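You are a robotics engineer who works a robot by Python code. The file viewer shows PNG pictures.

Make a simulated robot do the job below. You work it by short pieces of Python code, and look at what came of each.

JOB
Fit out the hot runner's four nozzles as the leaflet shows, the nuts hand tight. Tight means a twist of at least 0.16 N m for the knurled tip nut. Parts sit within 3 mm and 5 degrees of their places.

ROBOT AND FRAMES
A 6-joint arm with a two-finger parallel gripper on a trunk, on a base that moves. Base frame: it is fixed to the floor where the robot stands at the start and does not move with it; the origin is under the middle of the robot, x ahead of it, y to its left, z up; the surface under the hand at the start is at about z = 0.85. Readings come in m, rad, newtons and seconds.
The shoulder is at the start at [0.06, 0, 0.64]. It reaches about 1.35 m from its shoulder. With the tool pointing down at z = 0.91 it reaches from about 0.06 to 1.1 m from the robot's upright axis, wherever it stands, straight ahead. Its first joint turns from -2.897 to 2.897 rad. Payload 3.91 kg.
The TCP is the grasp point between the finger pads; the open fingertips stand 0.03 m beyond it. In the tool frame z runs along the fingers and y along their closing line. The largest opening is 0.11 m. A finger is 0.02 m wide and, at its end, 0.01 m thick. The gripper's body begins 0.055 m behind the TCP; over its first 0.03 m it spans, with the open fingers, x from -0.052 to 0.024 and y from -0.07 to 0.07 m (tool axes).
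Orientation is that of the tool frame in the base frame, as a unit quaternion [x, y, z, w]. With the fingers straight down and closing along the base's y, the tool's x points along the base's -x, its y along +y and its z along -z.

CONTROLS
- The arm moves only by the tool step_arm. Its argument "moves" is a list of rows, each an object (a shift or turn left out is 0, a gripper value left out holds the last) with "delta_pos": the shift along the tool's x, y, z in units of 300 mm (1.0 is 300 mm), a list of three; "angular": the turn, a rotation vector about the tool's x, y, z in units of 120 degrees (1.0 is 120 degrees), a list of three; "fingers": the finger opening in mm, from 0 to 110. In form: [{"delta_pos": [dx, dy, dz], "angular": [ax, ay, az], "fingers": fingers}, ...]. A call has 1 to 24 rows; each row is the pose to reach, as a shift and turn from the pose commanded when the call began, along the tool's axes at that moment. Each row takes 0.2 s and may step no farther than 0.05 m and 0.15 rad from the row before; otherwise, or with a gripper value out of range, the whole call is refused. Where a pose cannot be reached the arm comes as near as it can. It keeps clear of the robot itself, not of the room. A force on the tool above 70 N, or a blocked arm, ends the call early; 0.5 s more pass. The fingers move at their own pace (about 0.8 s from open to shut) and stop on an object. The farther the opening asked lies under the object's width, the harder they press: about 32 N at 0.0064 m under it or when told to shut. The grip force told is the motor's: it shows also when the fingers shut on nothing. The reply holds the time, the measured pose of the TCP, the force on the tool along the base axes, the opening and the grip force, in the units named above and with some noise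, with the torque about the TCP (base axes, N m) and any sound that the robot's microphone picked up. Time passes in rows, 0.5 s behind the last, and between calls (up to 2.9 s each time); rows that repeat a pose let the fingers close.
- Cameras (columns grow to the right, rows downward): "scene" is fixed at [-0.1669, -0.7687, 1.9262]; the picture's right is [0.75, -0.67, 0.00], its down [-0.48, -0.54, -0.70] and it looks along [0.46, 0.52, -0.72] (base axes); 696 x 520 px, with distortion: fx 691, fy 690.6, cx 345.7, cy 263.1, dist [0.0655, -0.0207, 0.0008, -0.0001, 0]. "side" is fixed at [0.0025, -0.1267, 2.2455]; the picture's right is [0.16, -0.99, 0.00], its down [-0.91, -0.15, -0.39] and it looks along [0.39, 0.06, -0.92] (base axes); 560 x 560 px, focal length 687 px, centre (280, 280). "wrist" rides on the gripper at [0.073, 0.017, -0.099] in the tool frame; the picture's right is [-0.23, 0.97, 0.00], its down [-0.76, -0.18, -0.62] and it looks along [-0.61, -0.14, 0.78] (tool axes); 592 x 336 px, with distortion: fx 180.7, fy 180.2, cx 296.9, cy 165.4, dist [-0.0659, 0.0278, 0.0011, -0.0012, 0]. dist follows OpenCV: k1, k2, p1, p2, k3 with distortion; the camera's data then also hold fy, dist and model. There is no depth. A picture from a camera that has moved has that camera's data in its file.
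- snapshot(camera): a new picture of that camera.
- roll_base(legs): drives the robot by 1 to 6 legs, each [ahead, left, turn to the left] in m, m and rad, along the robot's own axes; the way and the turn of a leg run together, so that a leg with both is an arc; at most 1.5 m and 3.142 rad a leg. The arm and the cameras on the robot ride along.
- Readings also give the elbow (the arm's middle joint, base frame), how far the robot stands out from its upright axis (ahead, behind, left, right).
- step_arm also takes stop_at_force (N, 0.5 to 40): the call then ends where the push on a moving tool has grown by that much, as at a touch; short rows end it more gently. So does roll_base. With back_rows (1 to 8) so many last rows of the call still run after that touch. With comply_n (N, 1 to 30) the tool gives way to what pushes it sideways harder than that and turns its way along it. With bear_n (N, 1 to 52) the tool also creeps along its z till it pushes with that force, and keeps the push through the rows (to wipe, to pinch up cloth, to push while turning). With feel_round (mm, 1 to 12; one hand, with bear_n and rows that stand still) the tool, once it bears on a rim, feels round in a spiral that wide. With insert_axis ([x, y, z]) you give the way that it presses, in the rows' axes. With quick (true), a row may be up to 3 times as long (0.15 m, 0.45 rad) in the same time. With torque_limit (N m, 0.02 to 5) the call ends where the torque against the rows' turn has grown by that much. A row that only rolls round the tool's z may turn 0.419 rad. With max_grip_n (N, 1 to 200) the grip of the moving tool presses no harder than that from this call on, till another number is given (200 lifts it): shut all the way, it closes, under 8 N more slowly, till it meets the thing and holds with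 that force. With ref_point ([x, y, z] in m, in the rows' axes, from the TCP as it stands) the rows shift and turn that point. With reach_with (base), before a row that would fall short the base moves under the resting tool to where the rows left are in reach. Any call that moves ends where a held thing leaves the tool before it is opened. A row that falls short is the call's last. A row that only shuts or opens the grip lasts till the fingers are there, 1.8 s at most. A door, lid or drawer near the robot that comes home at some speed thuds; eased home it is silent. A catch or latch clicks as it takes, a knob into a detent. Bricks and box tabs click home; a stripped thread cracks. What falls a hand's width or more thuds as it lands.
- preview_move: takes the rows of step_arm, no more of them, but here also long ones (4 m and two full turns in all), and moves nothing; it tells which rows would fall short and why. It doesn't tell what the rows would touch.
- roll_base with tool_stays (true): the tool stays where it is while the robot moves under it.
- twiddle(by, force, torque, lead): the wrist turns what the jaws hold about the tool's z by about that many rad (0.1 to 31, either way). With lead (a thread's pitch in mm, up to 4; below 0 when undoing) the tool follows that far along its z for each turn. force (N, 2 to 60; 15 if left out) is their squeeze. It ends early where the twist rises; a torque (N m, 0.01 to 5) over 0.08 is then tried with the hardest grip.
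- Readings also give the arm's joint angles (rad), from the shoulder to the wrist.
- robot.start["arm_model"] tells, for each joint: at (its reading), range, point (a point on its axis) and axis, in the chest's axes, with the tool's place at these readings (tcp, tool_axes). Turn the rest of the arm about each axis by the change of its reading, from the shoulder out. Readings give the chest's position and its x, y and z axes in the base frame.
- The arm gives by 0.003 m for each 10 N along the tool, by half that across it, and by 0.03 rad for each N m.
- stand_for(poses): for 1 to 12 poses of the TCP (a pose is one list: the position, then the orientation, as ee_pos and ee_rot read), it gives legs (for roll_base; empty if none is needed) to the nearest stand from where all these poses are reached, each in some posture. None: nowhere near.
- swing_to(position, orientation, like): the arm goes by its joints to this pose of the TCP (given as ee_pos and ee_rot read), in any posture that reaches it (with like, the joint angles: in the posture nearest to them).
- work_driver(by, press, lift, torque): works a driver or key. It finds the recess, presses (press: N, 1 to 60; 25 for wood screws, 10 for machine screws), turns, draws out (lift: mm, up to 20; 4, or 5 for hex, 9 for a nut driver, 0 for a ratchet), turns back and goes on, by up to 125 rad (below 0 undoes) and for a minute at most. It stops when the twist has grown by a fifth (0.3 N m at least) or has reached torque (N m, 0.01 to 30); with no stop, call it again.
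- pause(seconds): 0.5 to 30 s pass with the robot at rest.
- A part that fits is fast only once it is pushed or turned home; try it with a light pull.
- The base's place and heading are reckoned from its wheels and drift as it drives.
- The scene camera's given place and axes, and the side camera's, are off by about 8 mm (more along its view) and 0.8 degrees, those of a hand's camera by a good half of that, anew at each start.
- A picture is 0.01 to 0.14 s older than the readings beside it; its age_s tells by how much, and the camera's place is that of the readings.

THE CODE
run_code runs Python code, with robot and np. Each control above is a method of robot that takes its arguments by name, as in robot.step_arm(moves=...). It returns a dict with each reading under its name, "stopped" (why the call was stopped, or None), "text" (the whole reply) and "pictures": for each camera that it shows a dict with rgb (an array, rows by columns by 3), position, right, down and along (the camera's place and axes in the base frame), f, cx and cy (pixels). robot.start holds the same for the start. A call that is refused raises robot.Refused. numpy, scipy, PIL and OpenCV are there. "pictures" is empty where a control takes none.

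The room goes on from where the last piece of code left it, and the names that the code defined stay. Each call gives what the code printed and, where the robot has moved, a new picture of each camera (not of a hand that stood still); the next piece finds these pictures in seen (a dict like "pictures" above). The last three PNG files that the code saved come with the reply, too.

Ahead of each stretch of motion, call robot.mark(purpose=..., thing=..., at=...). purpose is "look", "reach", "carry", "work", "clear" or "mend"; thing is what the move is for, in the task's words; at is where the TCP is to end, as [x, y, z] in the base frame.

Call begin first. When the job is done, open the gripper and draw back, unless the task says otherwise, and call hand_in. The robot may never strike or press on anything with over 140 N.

Request:
begin()

```text
The code runs in /workdir/runs/start0.
time_s: 0.0
ee_pos: [0.5873, -0.085, 1.1628]
ee_rot: [-0.001, 1.0, -0.001, 0.0]
contact_force: [0.4, -0.5, -0.2]
torque: [0.01, 0.0, -0.02]
opening: 0.1101
grasp_force: 0.1
joint angles: [0.162, -0.08, 0.0, 1.485, 0.002, 1.733, -0.162]
elbow: [0.0572, 0.0016, 1.2362]
robot x, y, heading: [-0.0016, -0.0027, 0.0]
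stands out: [0.699, 0.305, 0.305, 0.305]
chest position: [0.0617, 0.0007, 0.6398]
chest axes: [[1.0, 0.0, -0.0026], [0.0, 1.0, 0.0003], [0.0026, -0.0003, 1.0]]
at 0 s; pictures: scene, wrist, side
```

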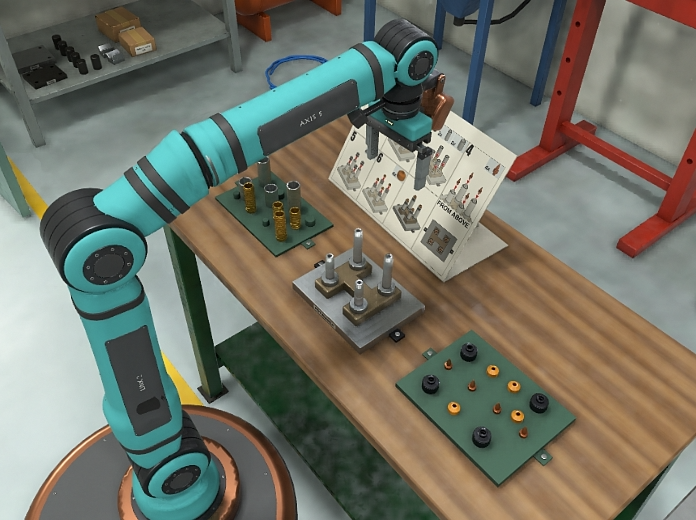

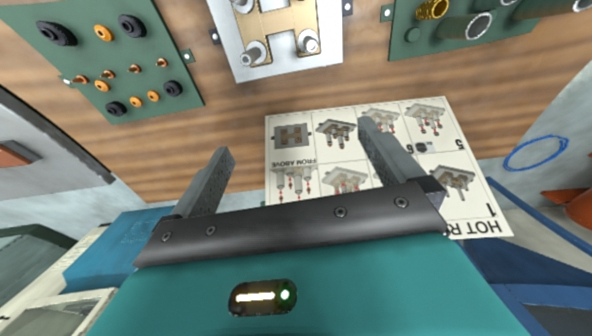

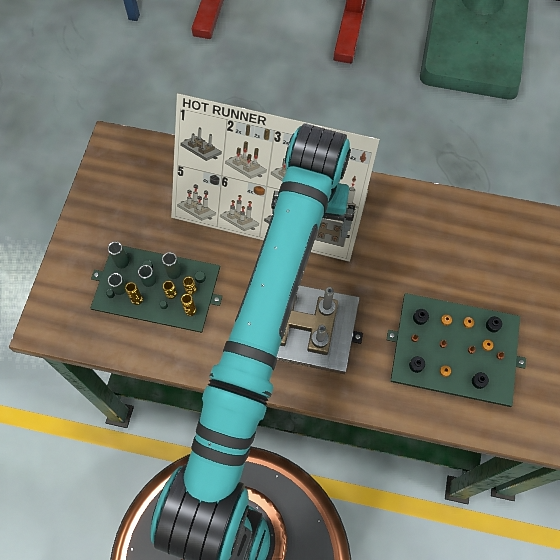

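```python
from PIL import Image
import cv2, os
print(robot.start.keys())
P=robot.start['pictures']
for k,v in P.items():
    print(k,{a:(b if a!='rgb' else b.shape) for a,b in v.items()})
print(robot.start['arm_model'])
def crop(img,box,s,name):
    im=Image.fromarray(img).crop(box)
    im=im.resize((int(im.width*s),int(im.height*s)),Image.LANCZOS); im.save(name)
crop(P['scene']['rgb'],(320,100,530,290),5,'a.png')
crop(P['side']['rgb'],(160,85,390,270),5,'b.png')
Image.fromarray(P['wrist']['rgb']).crop((250,80,530,250)).rotate(180).resize((1400,850),Image.LANCZOS).save('c.png')
print(os.getcwd())
```

```text
dict_keys(['stopped', 'text', 'time_s', 'ee_pos', 'ee_rot', 'contact_force', 'torque', 'opening', 'grasp_force', 'joint angles', 'elbow', 'robot x, y, heading', 'stands out', 'chest position', 'chest axes', 'pictures', 'arm_model'])
scene {'position': array([-0.1669, -0.7687,  1.9262]), 'right': array([ 0.7461, -0.6658,  0.    ]), 'down': array([-0.4776, -0.5352, -0.6968]), 'along': array([ 0.4639,  0.5199, -0.7173]), 'f': 691.0, 'cx': 345.7, 'cy': 263.1, 'fy': 690.6, 'dist': array([ 0.0655, -0.0207,  0.0008, -0.0001,  0.    ]), 'model': 'radial', 'age_s': 0.039, 'rgb': (520, 696, 3)}
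wrist {'position': array([ 0.5155, -0.0691,  1.2618]), 'right': array([0.2279, 0.9737, 0.0014]), 'down': array([ 0.7616, -0.1791,  0.6229]), 'along': array([ 0.6067, -0.1409, -0.7824]), 'f': 180.7, 'cx': 296.9, 'cy': 165.4, 'fy': 180.2, 'dist': array([-0.0659,  0.0278,  0.0011, -0.0012,  0.    ]), 'model': 'radial', 'age_s': 0.042, 'rgb': (336, 592, 3)}
side {'position': array([ 0.0025, -0.1267,  2.2455]), 'right': array([ 0.1595, -0.9872,  0.    ]), 'down': array([-0.9073, -0.1466, -0.394 ]), 'along': array([ 0.389 ,  0.0628, -0.9191]), 'f': 686.8, 'cx': 280.0, 'cy': 280.0, 'age_s': 0.02, 'rgb': (560, 560, 3)}
{'at': [0.16266, -0.07994, 0.0, 1.48615, 0.00087, 1.73241, -0.16266], 'range': [[-2.86234, 2.86234], [-1.46608, 2.05949], [0.0, 0.0], [0.03491, 2.56563], [-2.86234, 2.86234], [-2.00713, 2.00713], [-3.00197, 3.00197]], 'point': [[-0.0013, 0.0001, -0.1493], [-0.0016, 0.0002, 0.0007], [-0.0161, 0.0025, 0.1779], [-0.0044, 0.0005, 0.5953], [0.1584, -0.0262, 0.67], [0.5205, -0.0857, 0.7319], [0.5209, -0.0857, 0.6619]], 'axis': [[0.0026, -0.0003, -1.0], [0.162, 0.9868, 0.0002], [0.0, 0.0, 0.0], [0.162, 0.9868, 0.0002], [0.973, -0.1598, 0.1664], [0.1619, 0.9868, 0.001], [0.0056, 0.0001, -1.0]], 'slides': [False, False, False, False, False, False, False], 'tcp': [0.5216, -0.0856, 0.5269], 'tool_axes': [[-1.0, -0.0001, -0.0056], [-0.0001, 1.0, 0.0001], [0.0056, 0.0001, -1.0]]}
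/workdir/runs/start0
at 0 s; pictures: a.png, b.png, c.png
```

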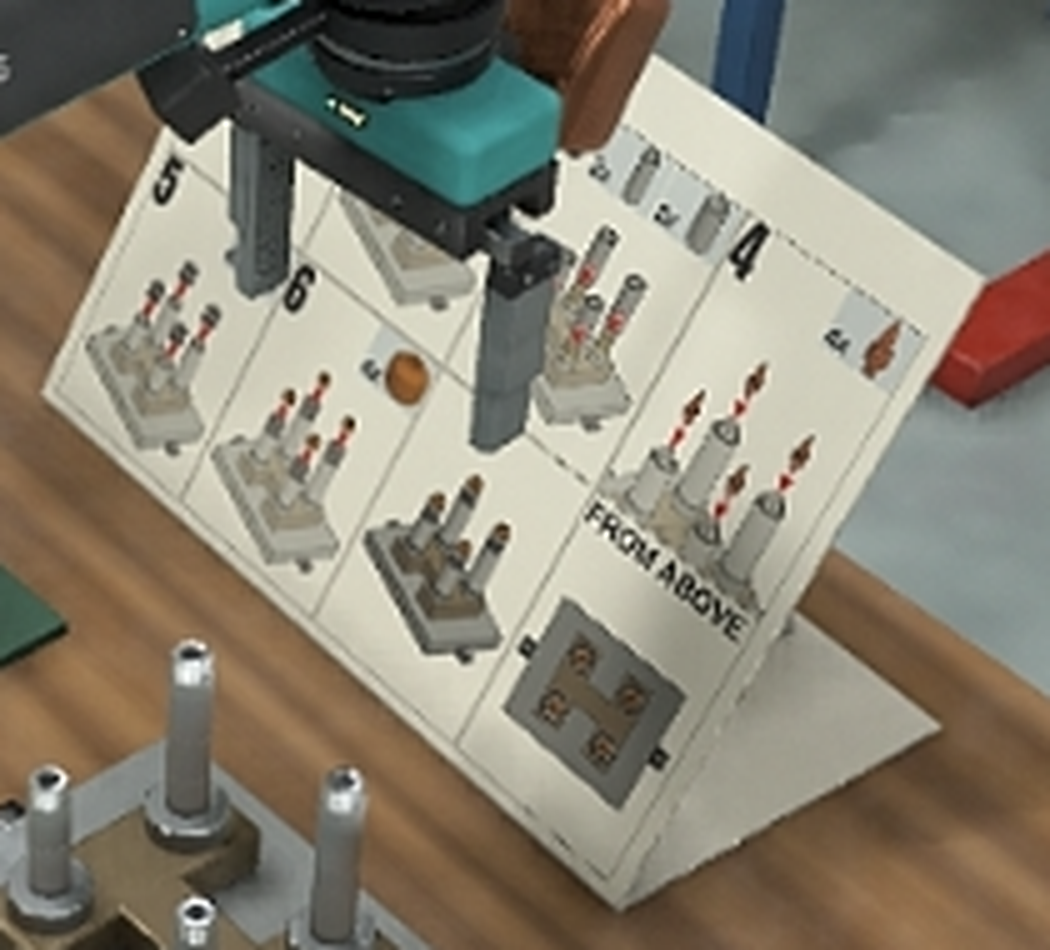

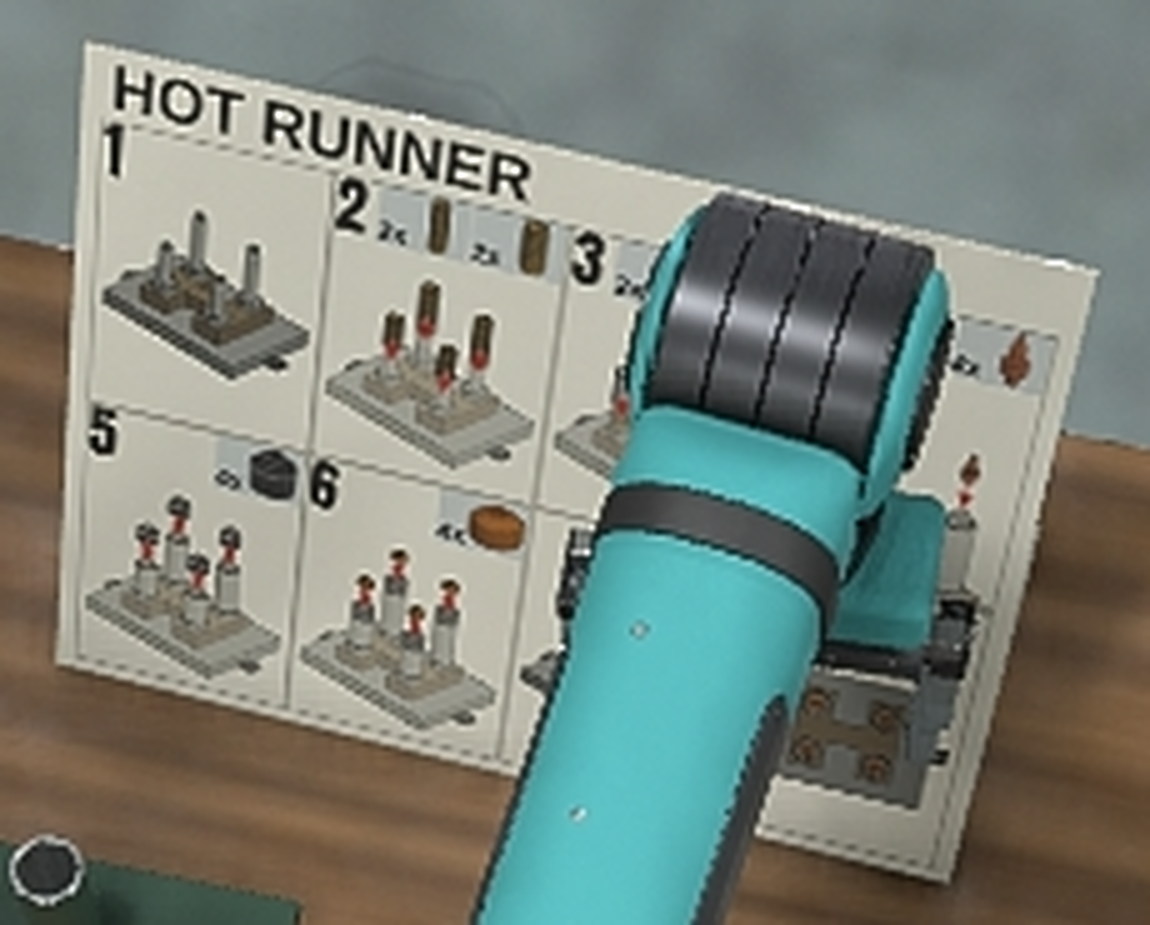

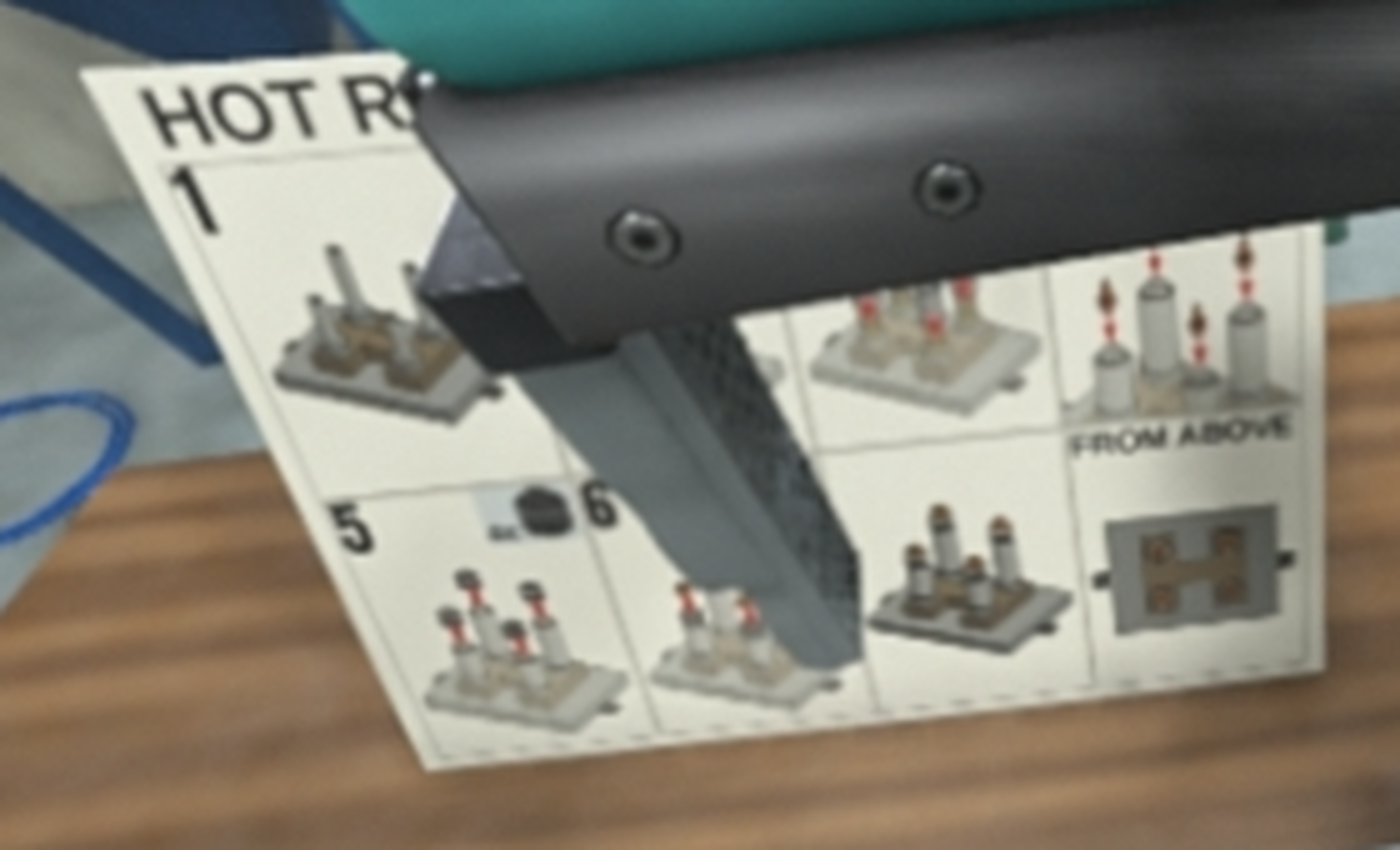

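```python
def avg(cam,n=6):
    L=[robot.snapshot(camera=cam) for i in range(n)]
    ps=[l['pictures'][cam] for l in L]
    d=dict(ps[-1]); d['rgb']=np.mean([p['rgb'].astype(float) for p in ps],0).round().astype(np.uint8)
    return d
S0=avg('scene'); D0=avg('side'); W0=avg('wrist')
crop(S0['rgb'],(205,145,435,360),5,'a.png')
crop(S0['rgb'],(385,320,585,495),6,'b.png')
crop(D0['rgb'],(80,230,240,345),8,'c.png')
```

```text
at 0 s; pictures: a.png, b.png, c.png
```

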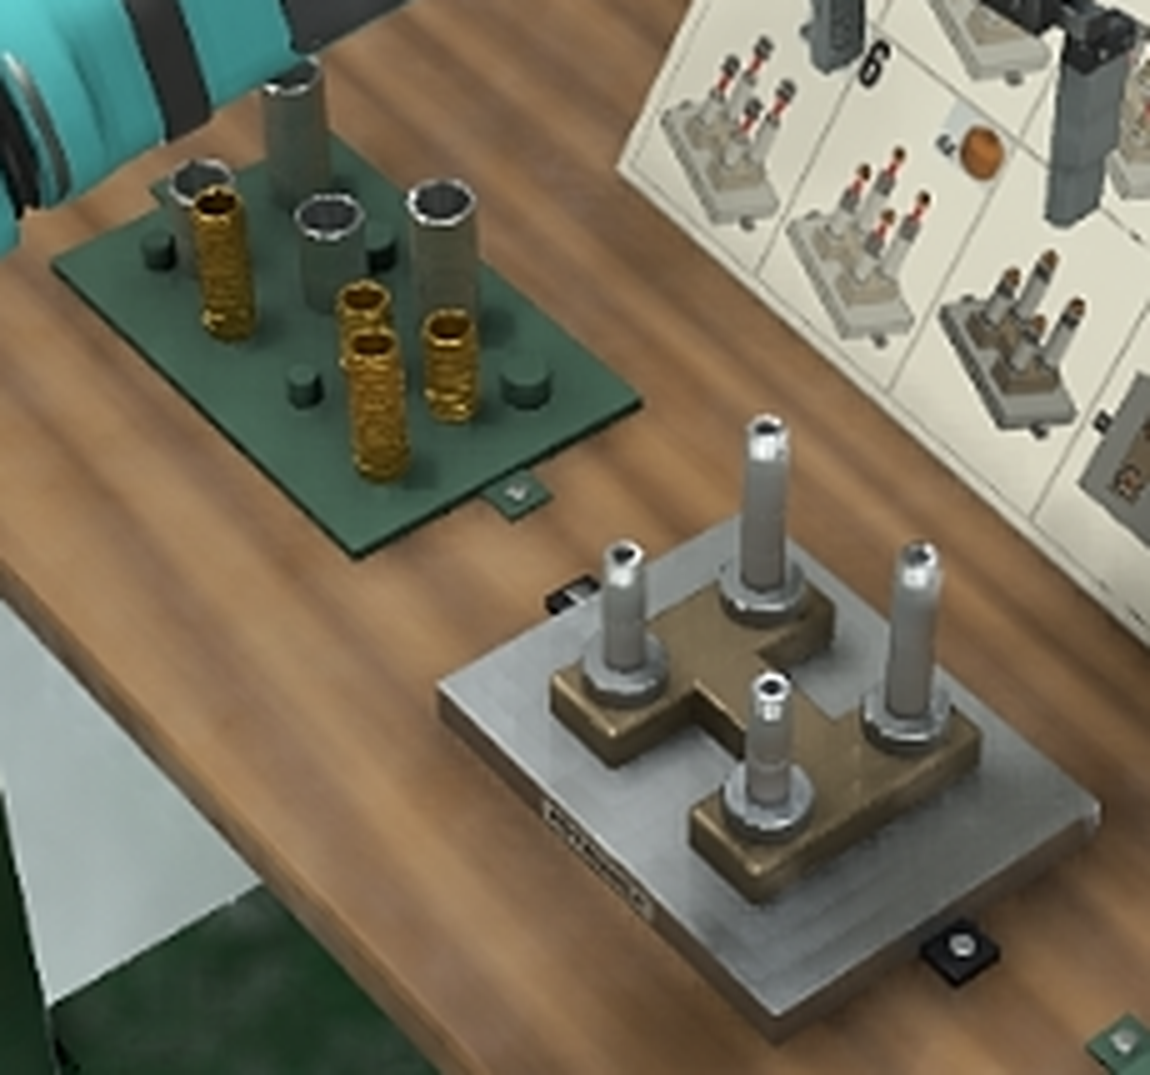

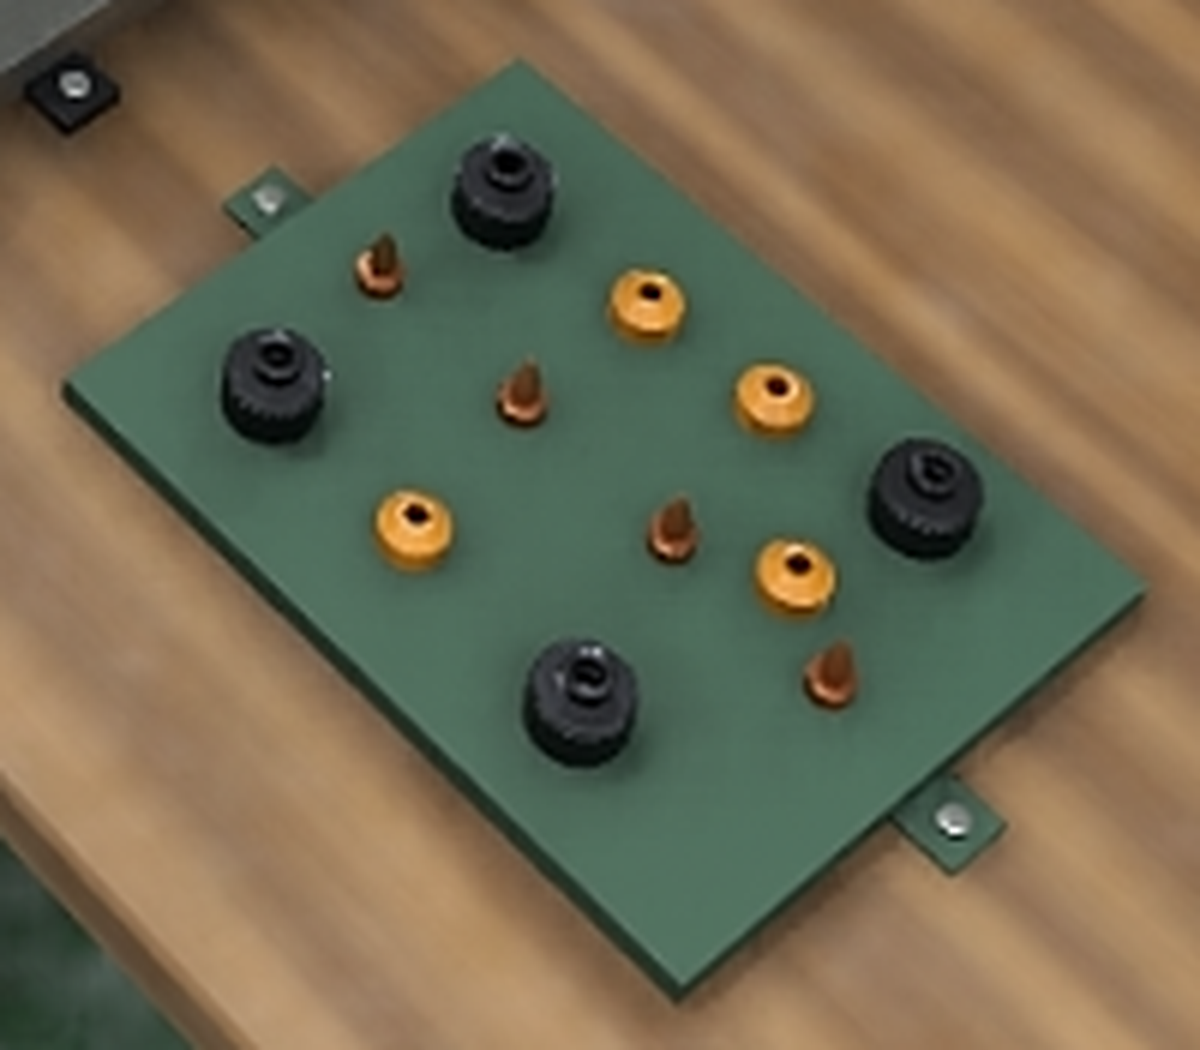

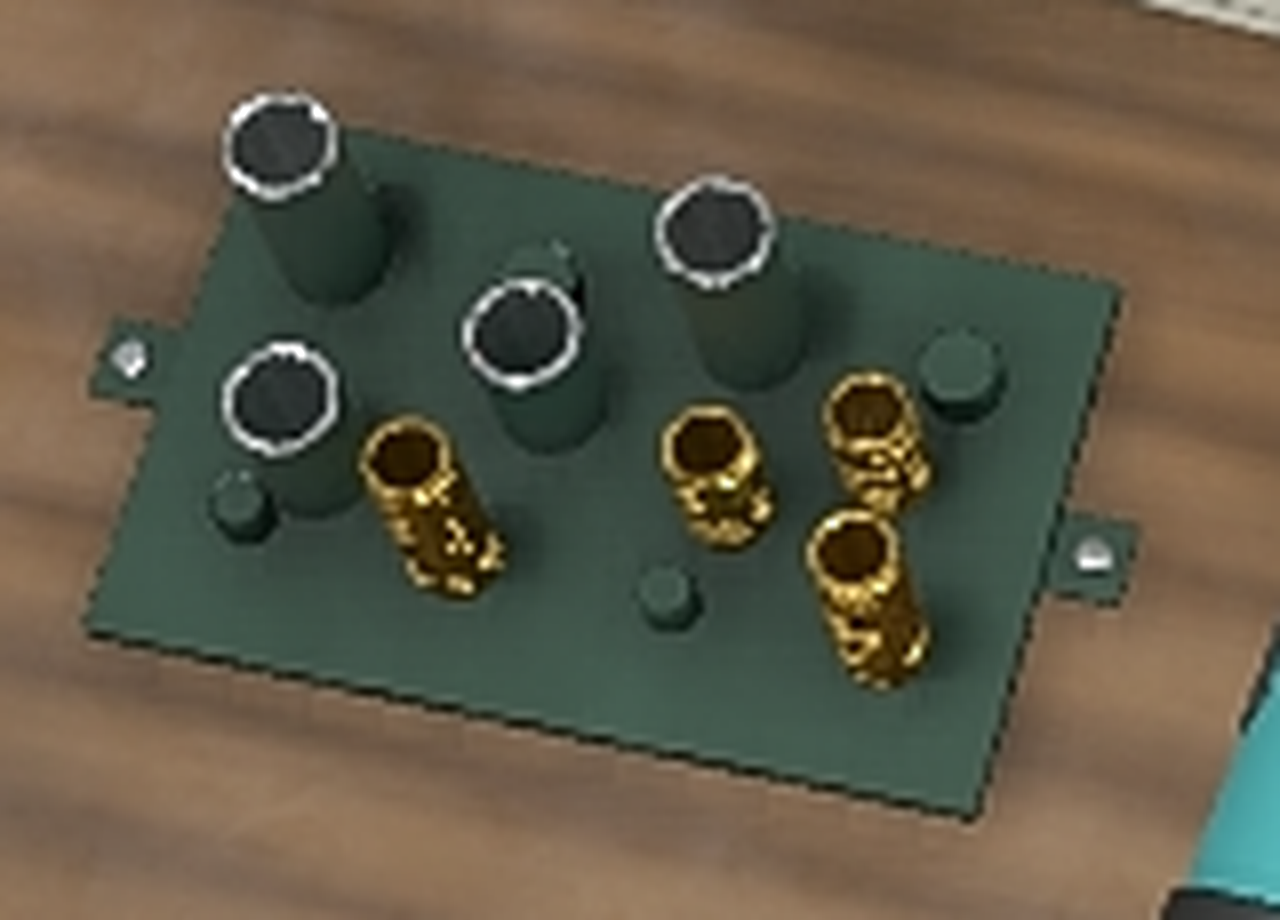

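```python
crop(D0['rgb'],(265,275,385,385),9,'a.png')
crop(D0['rgb'],(380,285,535,415),8,'b.png')
crop(W0['rgb'],(0,0,592,140),3,'c.png')
```

```text
at 0 s; pictures: a.png, b.png, c.png
```

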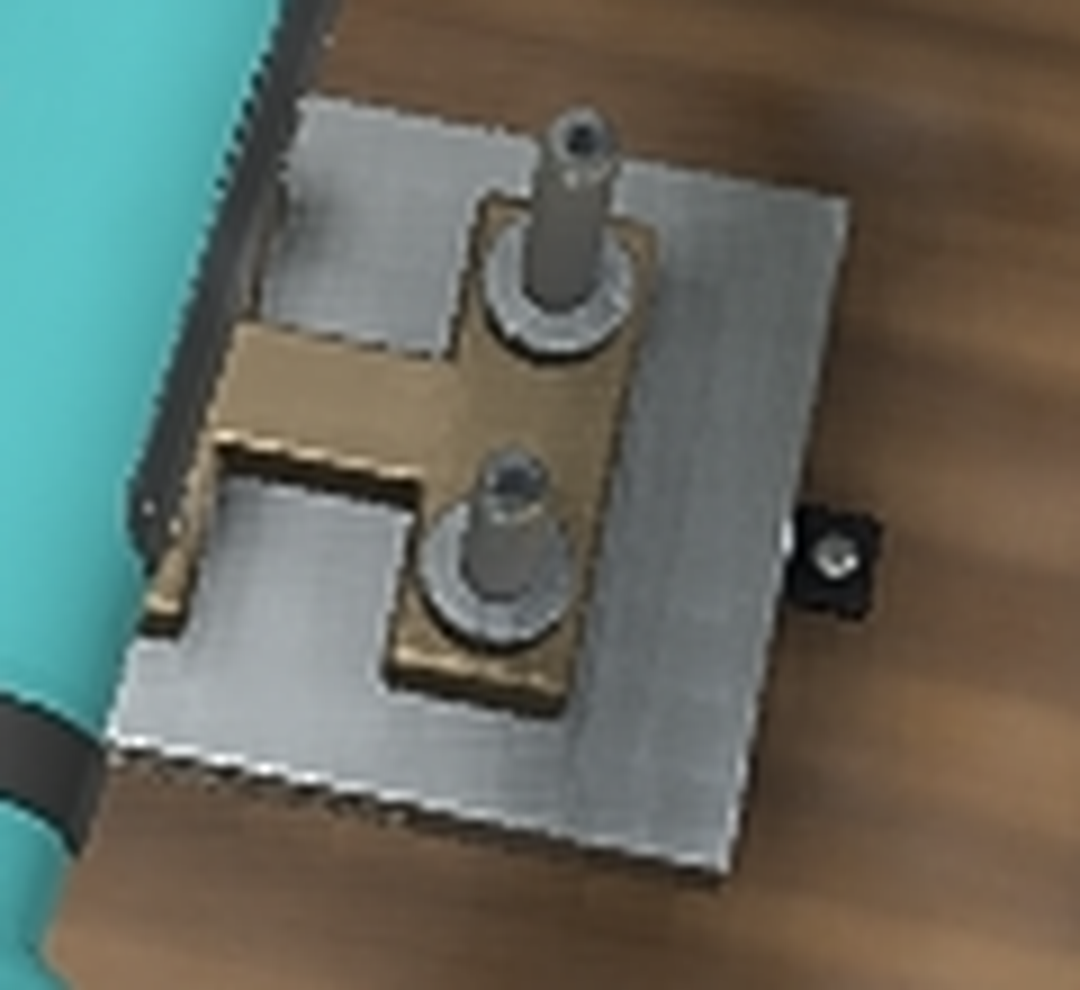

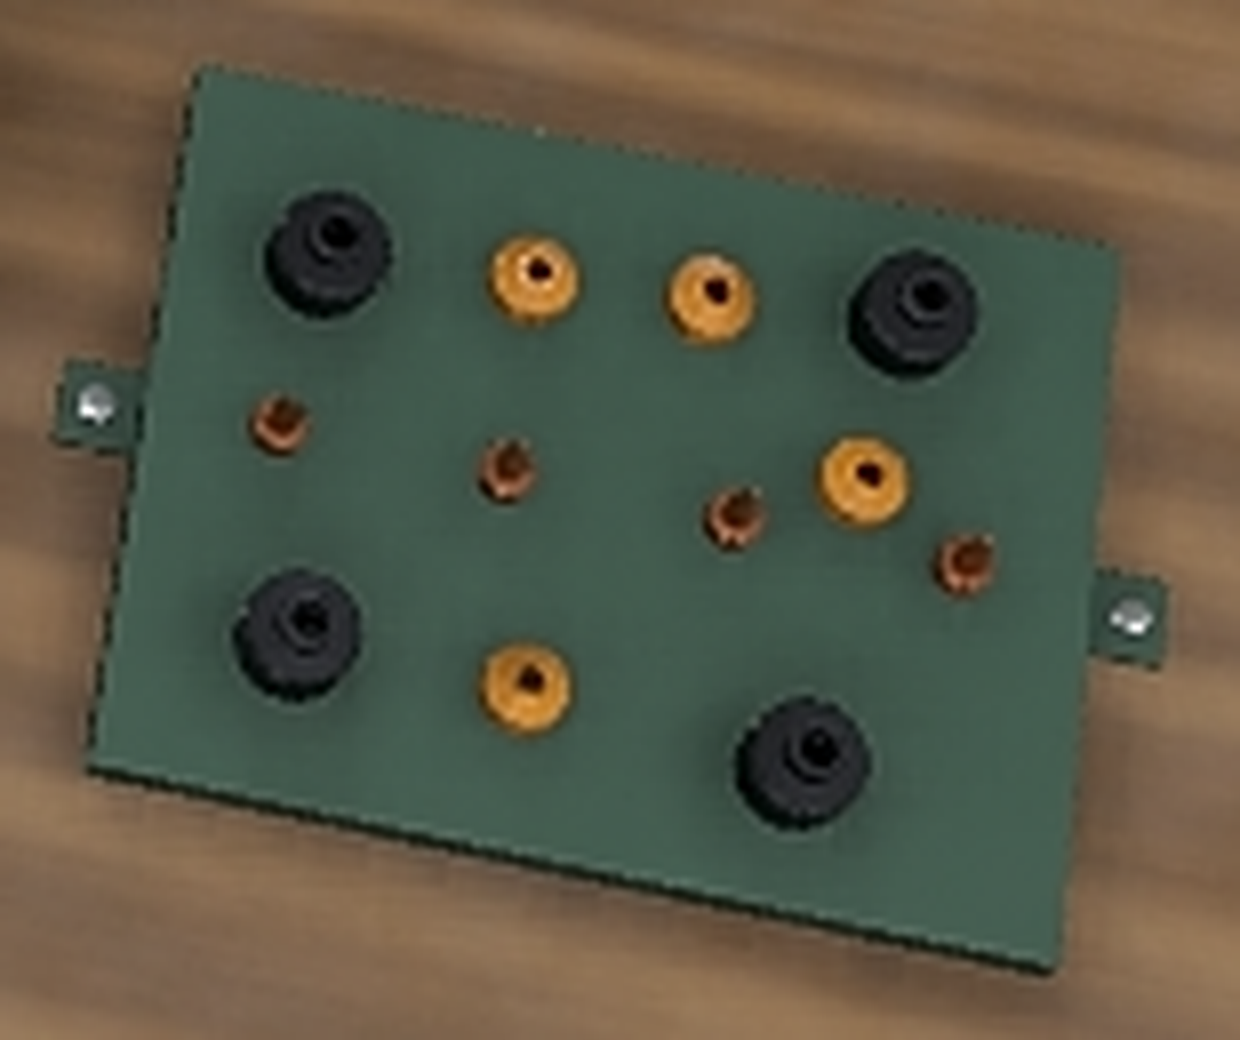

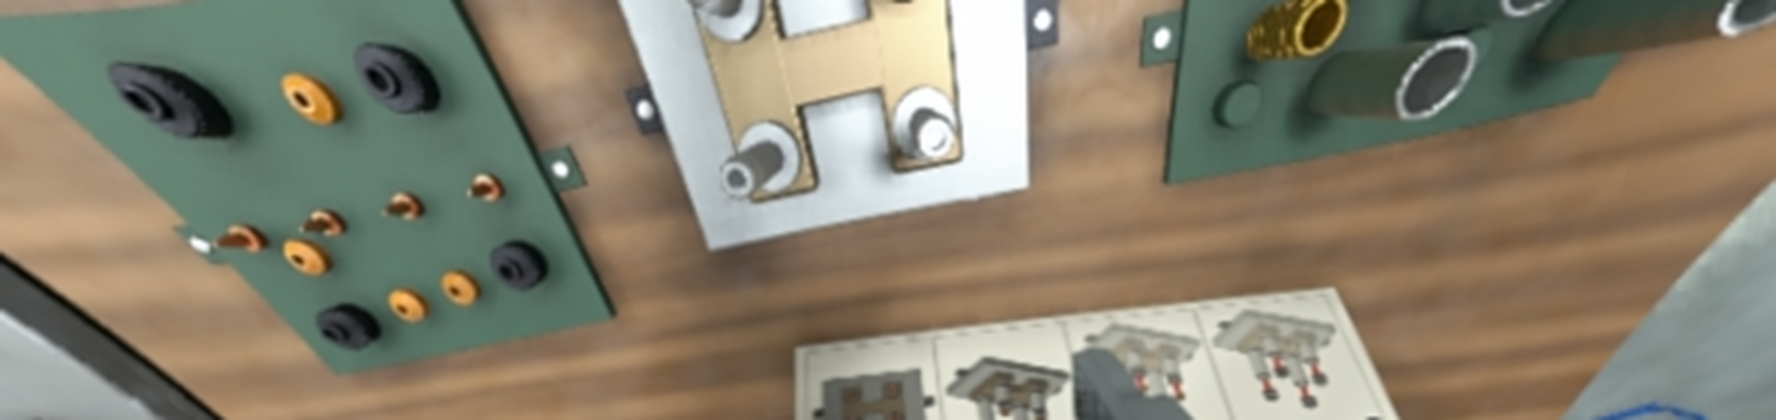

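```python
from scipy.spatial.transform import Rotation as Rot
from scipy.optimize import least_squares
np.set_printoptions(precision=4,suppress=True,linewidth=160)
def camR(c):
    M=np.array([c['right'],c['down'],c['along']]).T
    u,s,vt=np.linalg.svd(M); return u@vt
def proj_raw(c,pos,R,X):
    X=np.atleast_2d(X); q=(X-pos)@R
    x=q[:,0]/q[:,2]; y=q[:,1]/q[:,2]
    if 'dist' in c:
        k1,k2,p1,p2,k3=c['dist']; r2=x*x+y*y; g=1+k1*r2+k2*r2**2+k3*r2**3
        x,y=x*g+2*p1*x*y+p2*(r2+2*x*x), y*g+p1*(r2+2*y*y)+2*p2*x*y
    return np.stack([c['f']*x+c['cx'],c.get('fy',c['f'])*y+c['cy']],1)
CORR={'scene':np.zeros(6),'side':np.zeros(6),'wrist':np.zeros(6)}
def campose(c,kind,corr=None):
    k=CORR[kind] if corr is None else corr
    R=camR(c); return np.array(c['position'])+R@k[:3], R@Rot.from_rotvec(k[3:]).as_matrix()
def proj(c,kind,X,corr=None):
    p,R=campose(c,kind,corr); return proj_raw(c,p,R,X)
def ray(c,kind,uv):
    p,R=campose(c,kind)
    K=np.array([[c['f'],0,c['cx']],[0,c.get('fy',c['f']),c['cy']],[0,0,1]])
    d=np.array(c.get('dist',np.zeros(5)),float)
    xy=cv2.undistortPointsIter(np.array(uv,float).reshape(1,1,2),K,d,None,None,(cv2.TERM_CRITERIA_COUNT,50,0)).ravel()
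    v=R@np.array([xy[0],xy[1],1]); return p,v/np.linalg.norm(v)
def atz(c,kind,uv,z):
    p,v=ray(c,kind,uv); return p+v*(z-p[2])/v[2]
VIEWS={'S0':(S0,'scene'),'D0':(D0,'side'),'W0':(W0,'wrist')}
OBS=[]
def add(view,org,s,d,sig=0.35):
    for k,(X,Y) in d.items():
        OBS[:]=[o for o in OBS if not(o[0]==view and o[1]==k)]
        OBS.append((view,k,np.array([org[0]+(X+.5)/s-.5,org[1]+(Y+.5)/s-.5]),sig))
add('S0',(205,145),5,dict(FL=(766,428),FR=(918,553),NL=(624,552),NR=(771,686),H1=(217,202),H2=(364,297),H3=(449,325),H4=(373,343),S1=(291,76),S2=(201,181),S3=(329,215),S4=(440,200),bLR=(516,491),bMR=(960,944),Lnl=(52,263),Lnr=(355,551),Lfr=(641,401),Pnr=(778,1016),Pfr=(1101,808)))
add('S0',(385,320),6,dict(N1=(507,161),N2=(276,355),N3=(934,471),N4=(588,675),C1=(651,292),C2=(777,386),C3=(798,564),C4=(417,514),bRL=(268,198),bRR=(953,820),Rfl=(520,58),Rnl=(64,383),Rnr=(680,988),Rfr=(1146,587)))
add('D0',(80,230),8,dict(S1=(280,145),S2=(281,397),S3=(522,333),S4=(715,231),H1=(405,457),H2=(707,446),H3=(868,411),H4=(853,550),bLR=(1093,555),Lnl=(88,625),Lnr=(976,812),Lfr=(1120,288)))
add('D0',(265,275),9,dict(FR=(581,138),NR=(516,481),bMR=(835,555),Pfr=(849,203),Pnr=(730,870)))
add('D0',(380,285),8,dict(N1=(337,233),N2=(309,620),N3=(930,293),N4=(819,748),C1=(540,271),C2=(716,290),C3=(868,473),C4=(531,680),bRL=(96,403),bRR=(1131,617),Rfl=(197,66),Rnl=(88,765),Rnr=(1056,965),Rfr=(1120,246)))
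add('W0',(0,0),3,dict(FR=(736,177),FL=(934,136),bMR=(644,109),bLR=(1161,37),bRL=(560,168),bRR=(200,243),N1=(508,268),N2=(378,78),N3=(335,329),N4=(138,98),C1=(455,288),C2=(402,306),C3=(299,258),C4=(304,98),S4=(1436,77),H3=(1322,20),Pfr=(709,249),Lfr=(1168,183),Rfl=(612,317),Rfr=(338,375)),0.5)
PT={}
EQZ=[['FL','FR'],['NL','NR'],['H1','H4'],['H2','H3'],['S1','S4'],['S2','S3'],['N1','N2','N3','N4'],['C1','C2','C3','C4'],['Lnl','Lnr','Lfr'],['Rfl','Rnl','Rnr','Rfr'],['Pnr','Pfr'],['bLR','bRL','bRR']]
KNOWN=[]  # (name, xyz with nan, sigma)
def bundle(verbose=True):
    names=sorted({o[1] for o in OBS}); wv=sorted({o[0] for o in OBS if VIEWS[o[0]][1]=='wrist'})
    for n in names:
        if n not in PT:
            o=[o for o in OBS if o[1]==n][0]; PT[n]=atz(*VIEWS[o[0]],o[2],0.88)
    kinds=['scene','side','wrist']; ix={n:i for i,n in enumerate(names)}
    x0=np.concatenate([CORR[k] for k in kinds]+[np.zeros(6*len(wv))]+[PT[n] for n in names]); off=18+6*len(wv)
    byv={}
    for o in OBS: byv.setdefault(o[0],[]).append(o)
    byv={v:(np.array([ix[o[1]] for o in L]),np.array([o[2] for o in L]),np.array([o[3] for o in L])) for v,L in byv.items()}
    def res(x,split=False):
        X=x[off:].reshape(-1,3); r=[]; D={}
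        for v,(ii,uv,sg) in byv.items():
            c,k=VIEWS[v]; co=x[6*kinds.index(k):6*kinds.index(k)+6]
            if k=='wrist': j=wv.index(v); co=co+x[18+6*j:24+6*j]
            e=proj(c,k,X[ii],co)-uv; D[v]=e; r.append((e/sg[:,None]).ravel())
        if split: return D
        r.append(x[:18]/np.array([.005,.005,.009,.009,.009,.009]*2+[.003,.003,.005,.005,.005,.005]))
        r.append(x[18:off]/np.tile([.0004]*3+[.0015]*3,len(wv)))
        for g in EQZ:
            g=[n for n in g if n in ix]
            if len(g)>1:
                z=X[[ix[n] for n in g],2]; r.append((z-z.mean())/0.0003)
        for n,p,s in KNOWN:
            if n in ix: r.append(np.nan_to_num(X[ix[n]]-np.array(p,float))/s)
        r.append((X[:,2]-0.88)/0.2)
        return np.concatenate(r)
    s=least_squares(res,x0,x_scale=0.001,loss='soft_l1',f_scale=2.0)
    for i,k in enumerate(kinds): CORR[k]=s.x[6*i:6*i+6]
    cov=np.linalg.inv(s.jac.T@s.jac); sd=np.sqrt(np.diag(cov))
    for n in names: PT[n]=s.x[off+3*ix[n]:off+3*ix[n]+3]
    if verbose:
        for k in kinds: print(k,CORR[k])
        for v,e in res(s.x,True).items():
            print(v,'rms %.2f'%np.sqrt((e**2).mean()),[(names[i],e[j].round(1).tolist()) for j,i in enumerate(byv[v][0]) if np.abs(e[j]).max()>1.0])
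        for n in names: print(n,PT[n],(sd[off+3*ix[n]:off+3*ix[n]+3]*1000).round(1))
bundle()
```

```text
scene [ 0.0056  0.0044  0.0056  0.0033  0.013  -0.0009]
side [-0.0022 -0.0016 -0.0035 -0.0006  0.004   0.0009]
wrist [ 0.0005 -0.0006 -0.0043  0.0021  0.0009  0.002 ]
S0 rms 0.15 []
D0 rms 0.13 []
W0 rms 0.33 [('N3', [-0.9, 1.1])]
C1 [ 0.554  -0.402   0.8717] [4.3 3.8 6.1]
C2 [ 0.5556 -0.4489  0.8717] [4.4 4.  6.1]
C3 [ 0.5109 -0.4912  0.8717] [4.3 4.2 6.1]
C4 [ 0.441  -0.4067  0.8716] [4.  3.7 6.1]
FL [ 0.5352 -0.0532  0.9889] [4.1 3.1 5.4]
FR [ 0.5303 -0.1431  0.989 ] [4.  3.  5.4]
H1 [0.4966 0.2653 0.9294] [4.5 4.3 6. ]
H2 [0.5214 0.1938 0.9056] [4.4 4.  6.1]
H3 [0.5375 0.1538 0.9057] [4.4 3.8 6.1]
H4 [0.4896 0.1447 0.9293] [4.3 3.7 6. ]
Lfr [0.6068 0.1036 0.853 ] [4.7 3.7 6.5]
Lnl [0.4628 0.3607 0.853 ] [4.6 4.9 6.5]
Lnr [0.449  0.1125 0.8531] [4.2 3.7 6.5]
N1 [ 0.5505 -0.3453  0.8849] [4.3 3.6 6. ]
N2 [ 0.4437 -0.3468  0.8849] [3.9 3.5 6. ]
N3 [ 0.558  -0.5013  0.8847] [4.4 4.2 6. ]
N4 [ 0.4297 -0.4781  0.885 ] [4. 4. 6.]
NL [ 0.4629 -0.0499  0.9651] [4.1 3.4 5.7]
NR [ 0.4571 -0.1403  0.9651] [3.9 3.  5.7]
Pfr [ 0.5749 -0.2117  0.8665] [4.4 3.3 6.2]
Pnr [ 0.4061 -0.2024  0.8666] [3.8 3.2 6.2]
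Rfl [ 0.6051 -0.3089  0.8566] [4.5 3.6 6.2]
Rfr [ 0.5914 -0.5594  0.8566] [4.7 4.6 6.2]
Rnl [ 0.4045 -0.2983  0.8565] [3.8 3.4 6.2]
Rnr [ 0.3909 -0.5478  0.8565] [4.  4.4 6.2]
S1 [0.5793 0.3197 0.9283] [4.8 4.6 6. ]
S2 [0.5175 0.3095 0.9039] [4.7 4.6 6.3]
S3 [0.5461 0.2506 0.9039] [4.7 4.3 6.3]
S4 [0.5727 0.2006 0.9284] [4.6 4.  6. ]
bLR [0.5265 0.0953 0.8531] [4.4 3.6 6.2]
bMR [ 0.4889 -0.2188  0.8572] [4.1 3.2 6.2]
bRL [ 0.5048 -0.2911  0.8531] [4.1 3.4 6.2]
bRR [ 0.4891 -0.5662  0.8531] [4.3 4.5 6.2]
at 0 s; pictures: none, as the robot has not moved
```

```python
r=robot.snapshot(camera='wrist'); print(r.keys()); print(r['text'])
L=[robot.snapshot(camera='wrist') for i in range(8)]
for l in L: print(l.get('ee_pos'),l.get('ee_rot'),l['pictures']['wrist']['position'],l['pictures']['wrist']['along'])
def tri(obs):
    A=np.zeros((3,3)); b=np.zeros(3)
    for c,k,uv in obs:
        p,v=ray(c,k,uv); M=np.eye(3)-np.outer(v,v); A+=M; b+=M@p
    return np.linalg.solve(A,b)
def U(org,s,X,Y): return np.array([org[0]+(X+.5)/s-.5,org[1]+(Y+.5)/s-.5])
def circ(c,r,n=48):
    a=np.linspace(0,2*np.pi,n+1); return np.array(c)+r*np.stack([np.cos(a),np.sin(a),0*a],1)
from PIL import ImageDraw
def overlay(c,kind,box,s,curves,name=None,rot=False,gain=1):
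    im=Image.fromarray(np.clip(c['rgb'].astype(float)*gain,0,255).astype(np.uint8)).crop(box); im=im.resize((int(im.width*s),int(im.height*s)),Image.BICUBIC)
    d=ImageDraw.Draw(im)
    for cv in curves:
        uv=(proj(c,kind,cv)-np.array(box[:2])+.5)*s-.5
        if len(uv)==1: d.ellipse([*(uv[0]-2),*(uv[0]+2)],fill=(255,0,0))
        else: d.line([tuple(p) for p in uv],fill=(255,0,0),width=1)
    if name: im.save(name)
    return im
cs=[]
for n in ['FL','FR','NL','NR']:
    p=PT[n]; cs+=[circ(p,.008),circ([p[0],p[1],0.896],.0175),circ([p[0],p[1],0.896],.009)]
overlay(S0,'scene',(305,220,410,335),10,cs,'a.png')
crop(S0['rgb'],(415,335,510,425),12,'b.png')
crop(S0['rgb'],(455,150,515,240),12,'c.png')
# leaflet corners
print(tri([(S0,'scene',U((320,100),5,985,280)),(D0,'side',U((160,85),5,1100,270))]),tri([(S0,'scene',U((320,100),5,620,910)),(D0,'side',U((160,85),5,948,882))]),tri([(S0,'scene',U((320,100),5,42,393)),(D0,'side',U((160,85),5,56,662))]))
```

```text
dict_keys(['stopped', 'text', 'taken', 'pictures'])
taken
None None [ 0.5155 -0.0691  1.2618] [ 0.6067 -0.1409 -0.7824]
None None [ 0.5155 -0.0691  1.2618] [ 0.6067 -0.1409 -0.7824]
None None [ 0.5155 -0.0691  1.2618] [ 0.6067 -0.1409 -0.7824]
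None None [ 0.5155 -0.0691  1.2618] [ 0.6067 -0.1409 -0.7824]
None None [ 0.5155 -0.0691  1.2618] [ 0.6067 -0.1409 -0.7824]
None None [ 0.5155 -0.0691  1.2618] [ 0.6067 -0.1409 -0.7824]
None None [ 0.5155 -0.0691  1.2618] [ 0.6067 -0.1409 -0.7824]
None None [ 0.5155 -0.0691  1.2618] [ 0.6067 -0.1409 -0.7824]
[ 0.8135 -0.198   1.1133] [ 0.6666 -0.1815  0.848 ] [0.7094 0.2376 0.8528]
at 0 s; pictures: a.png, b.png, c.png
```

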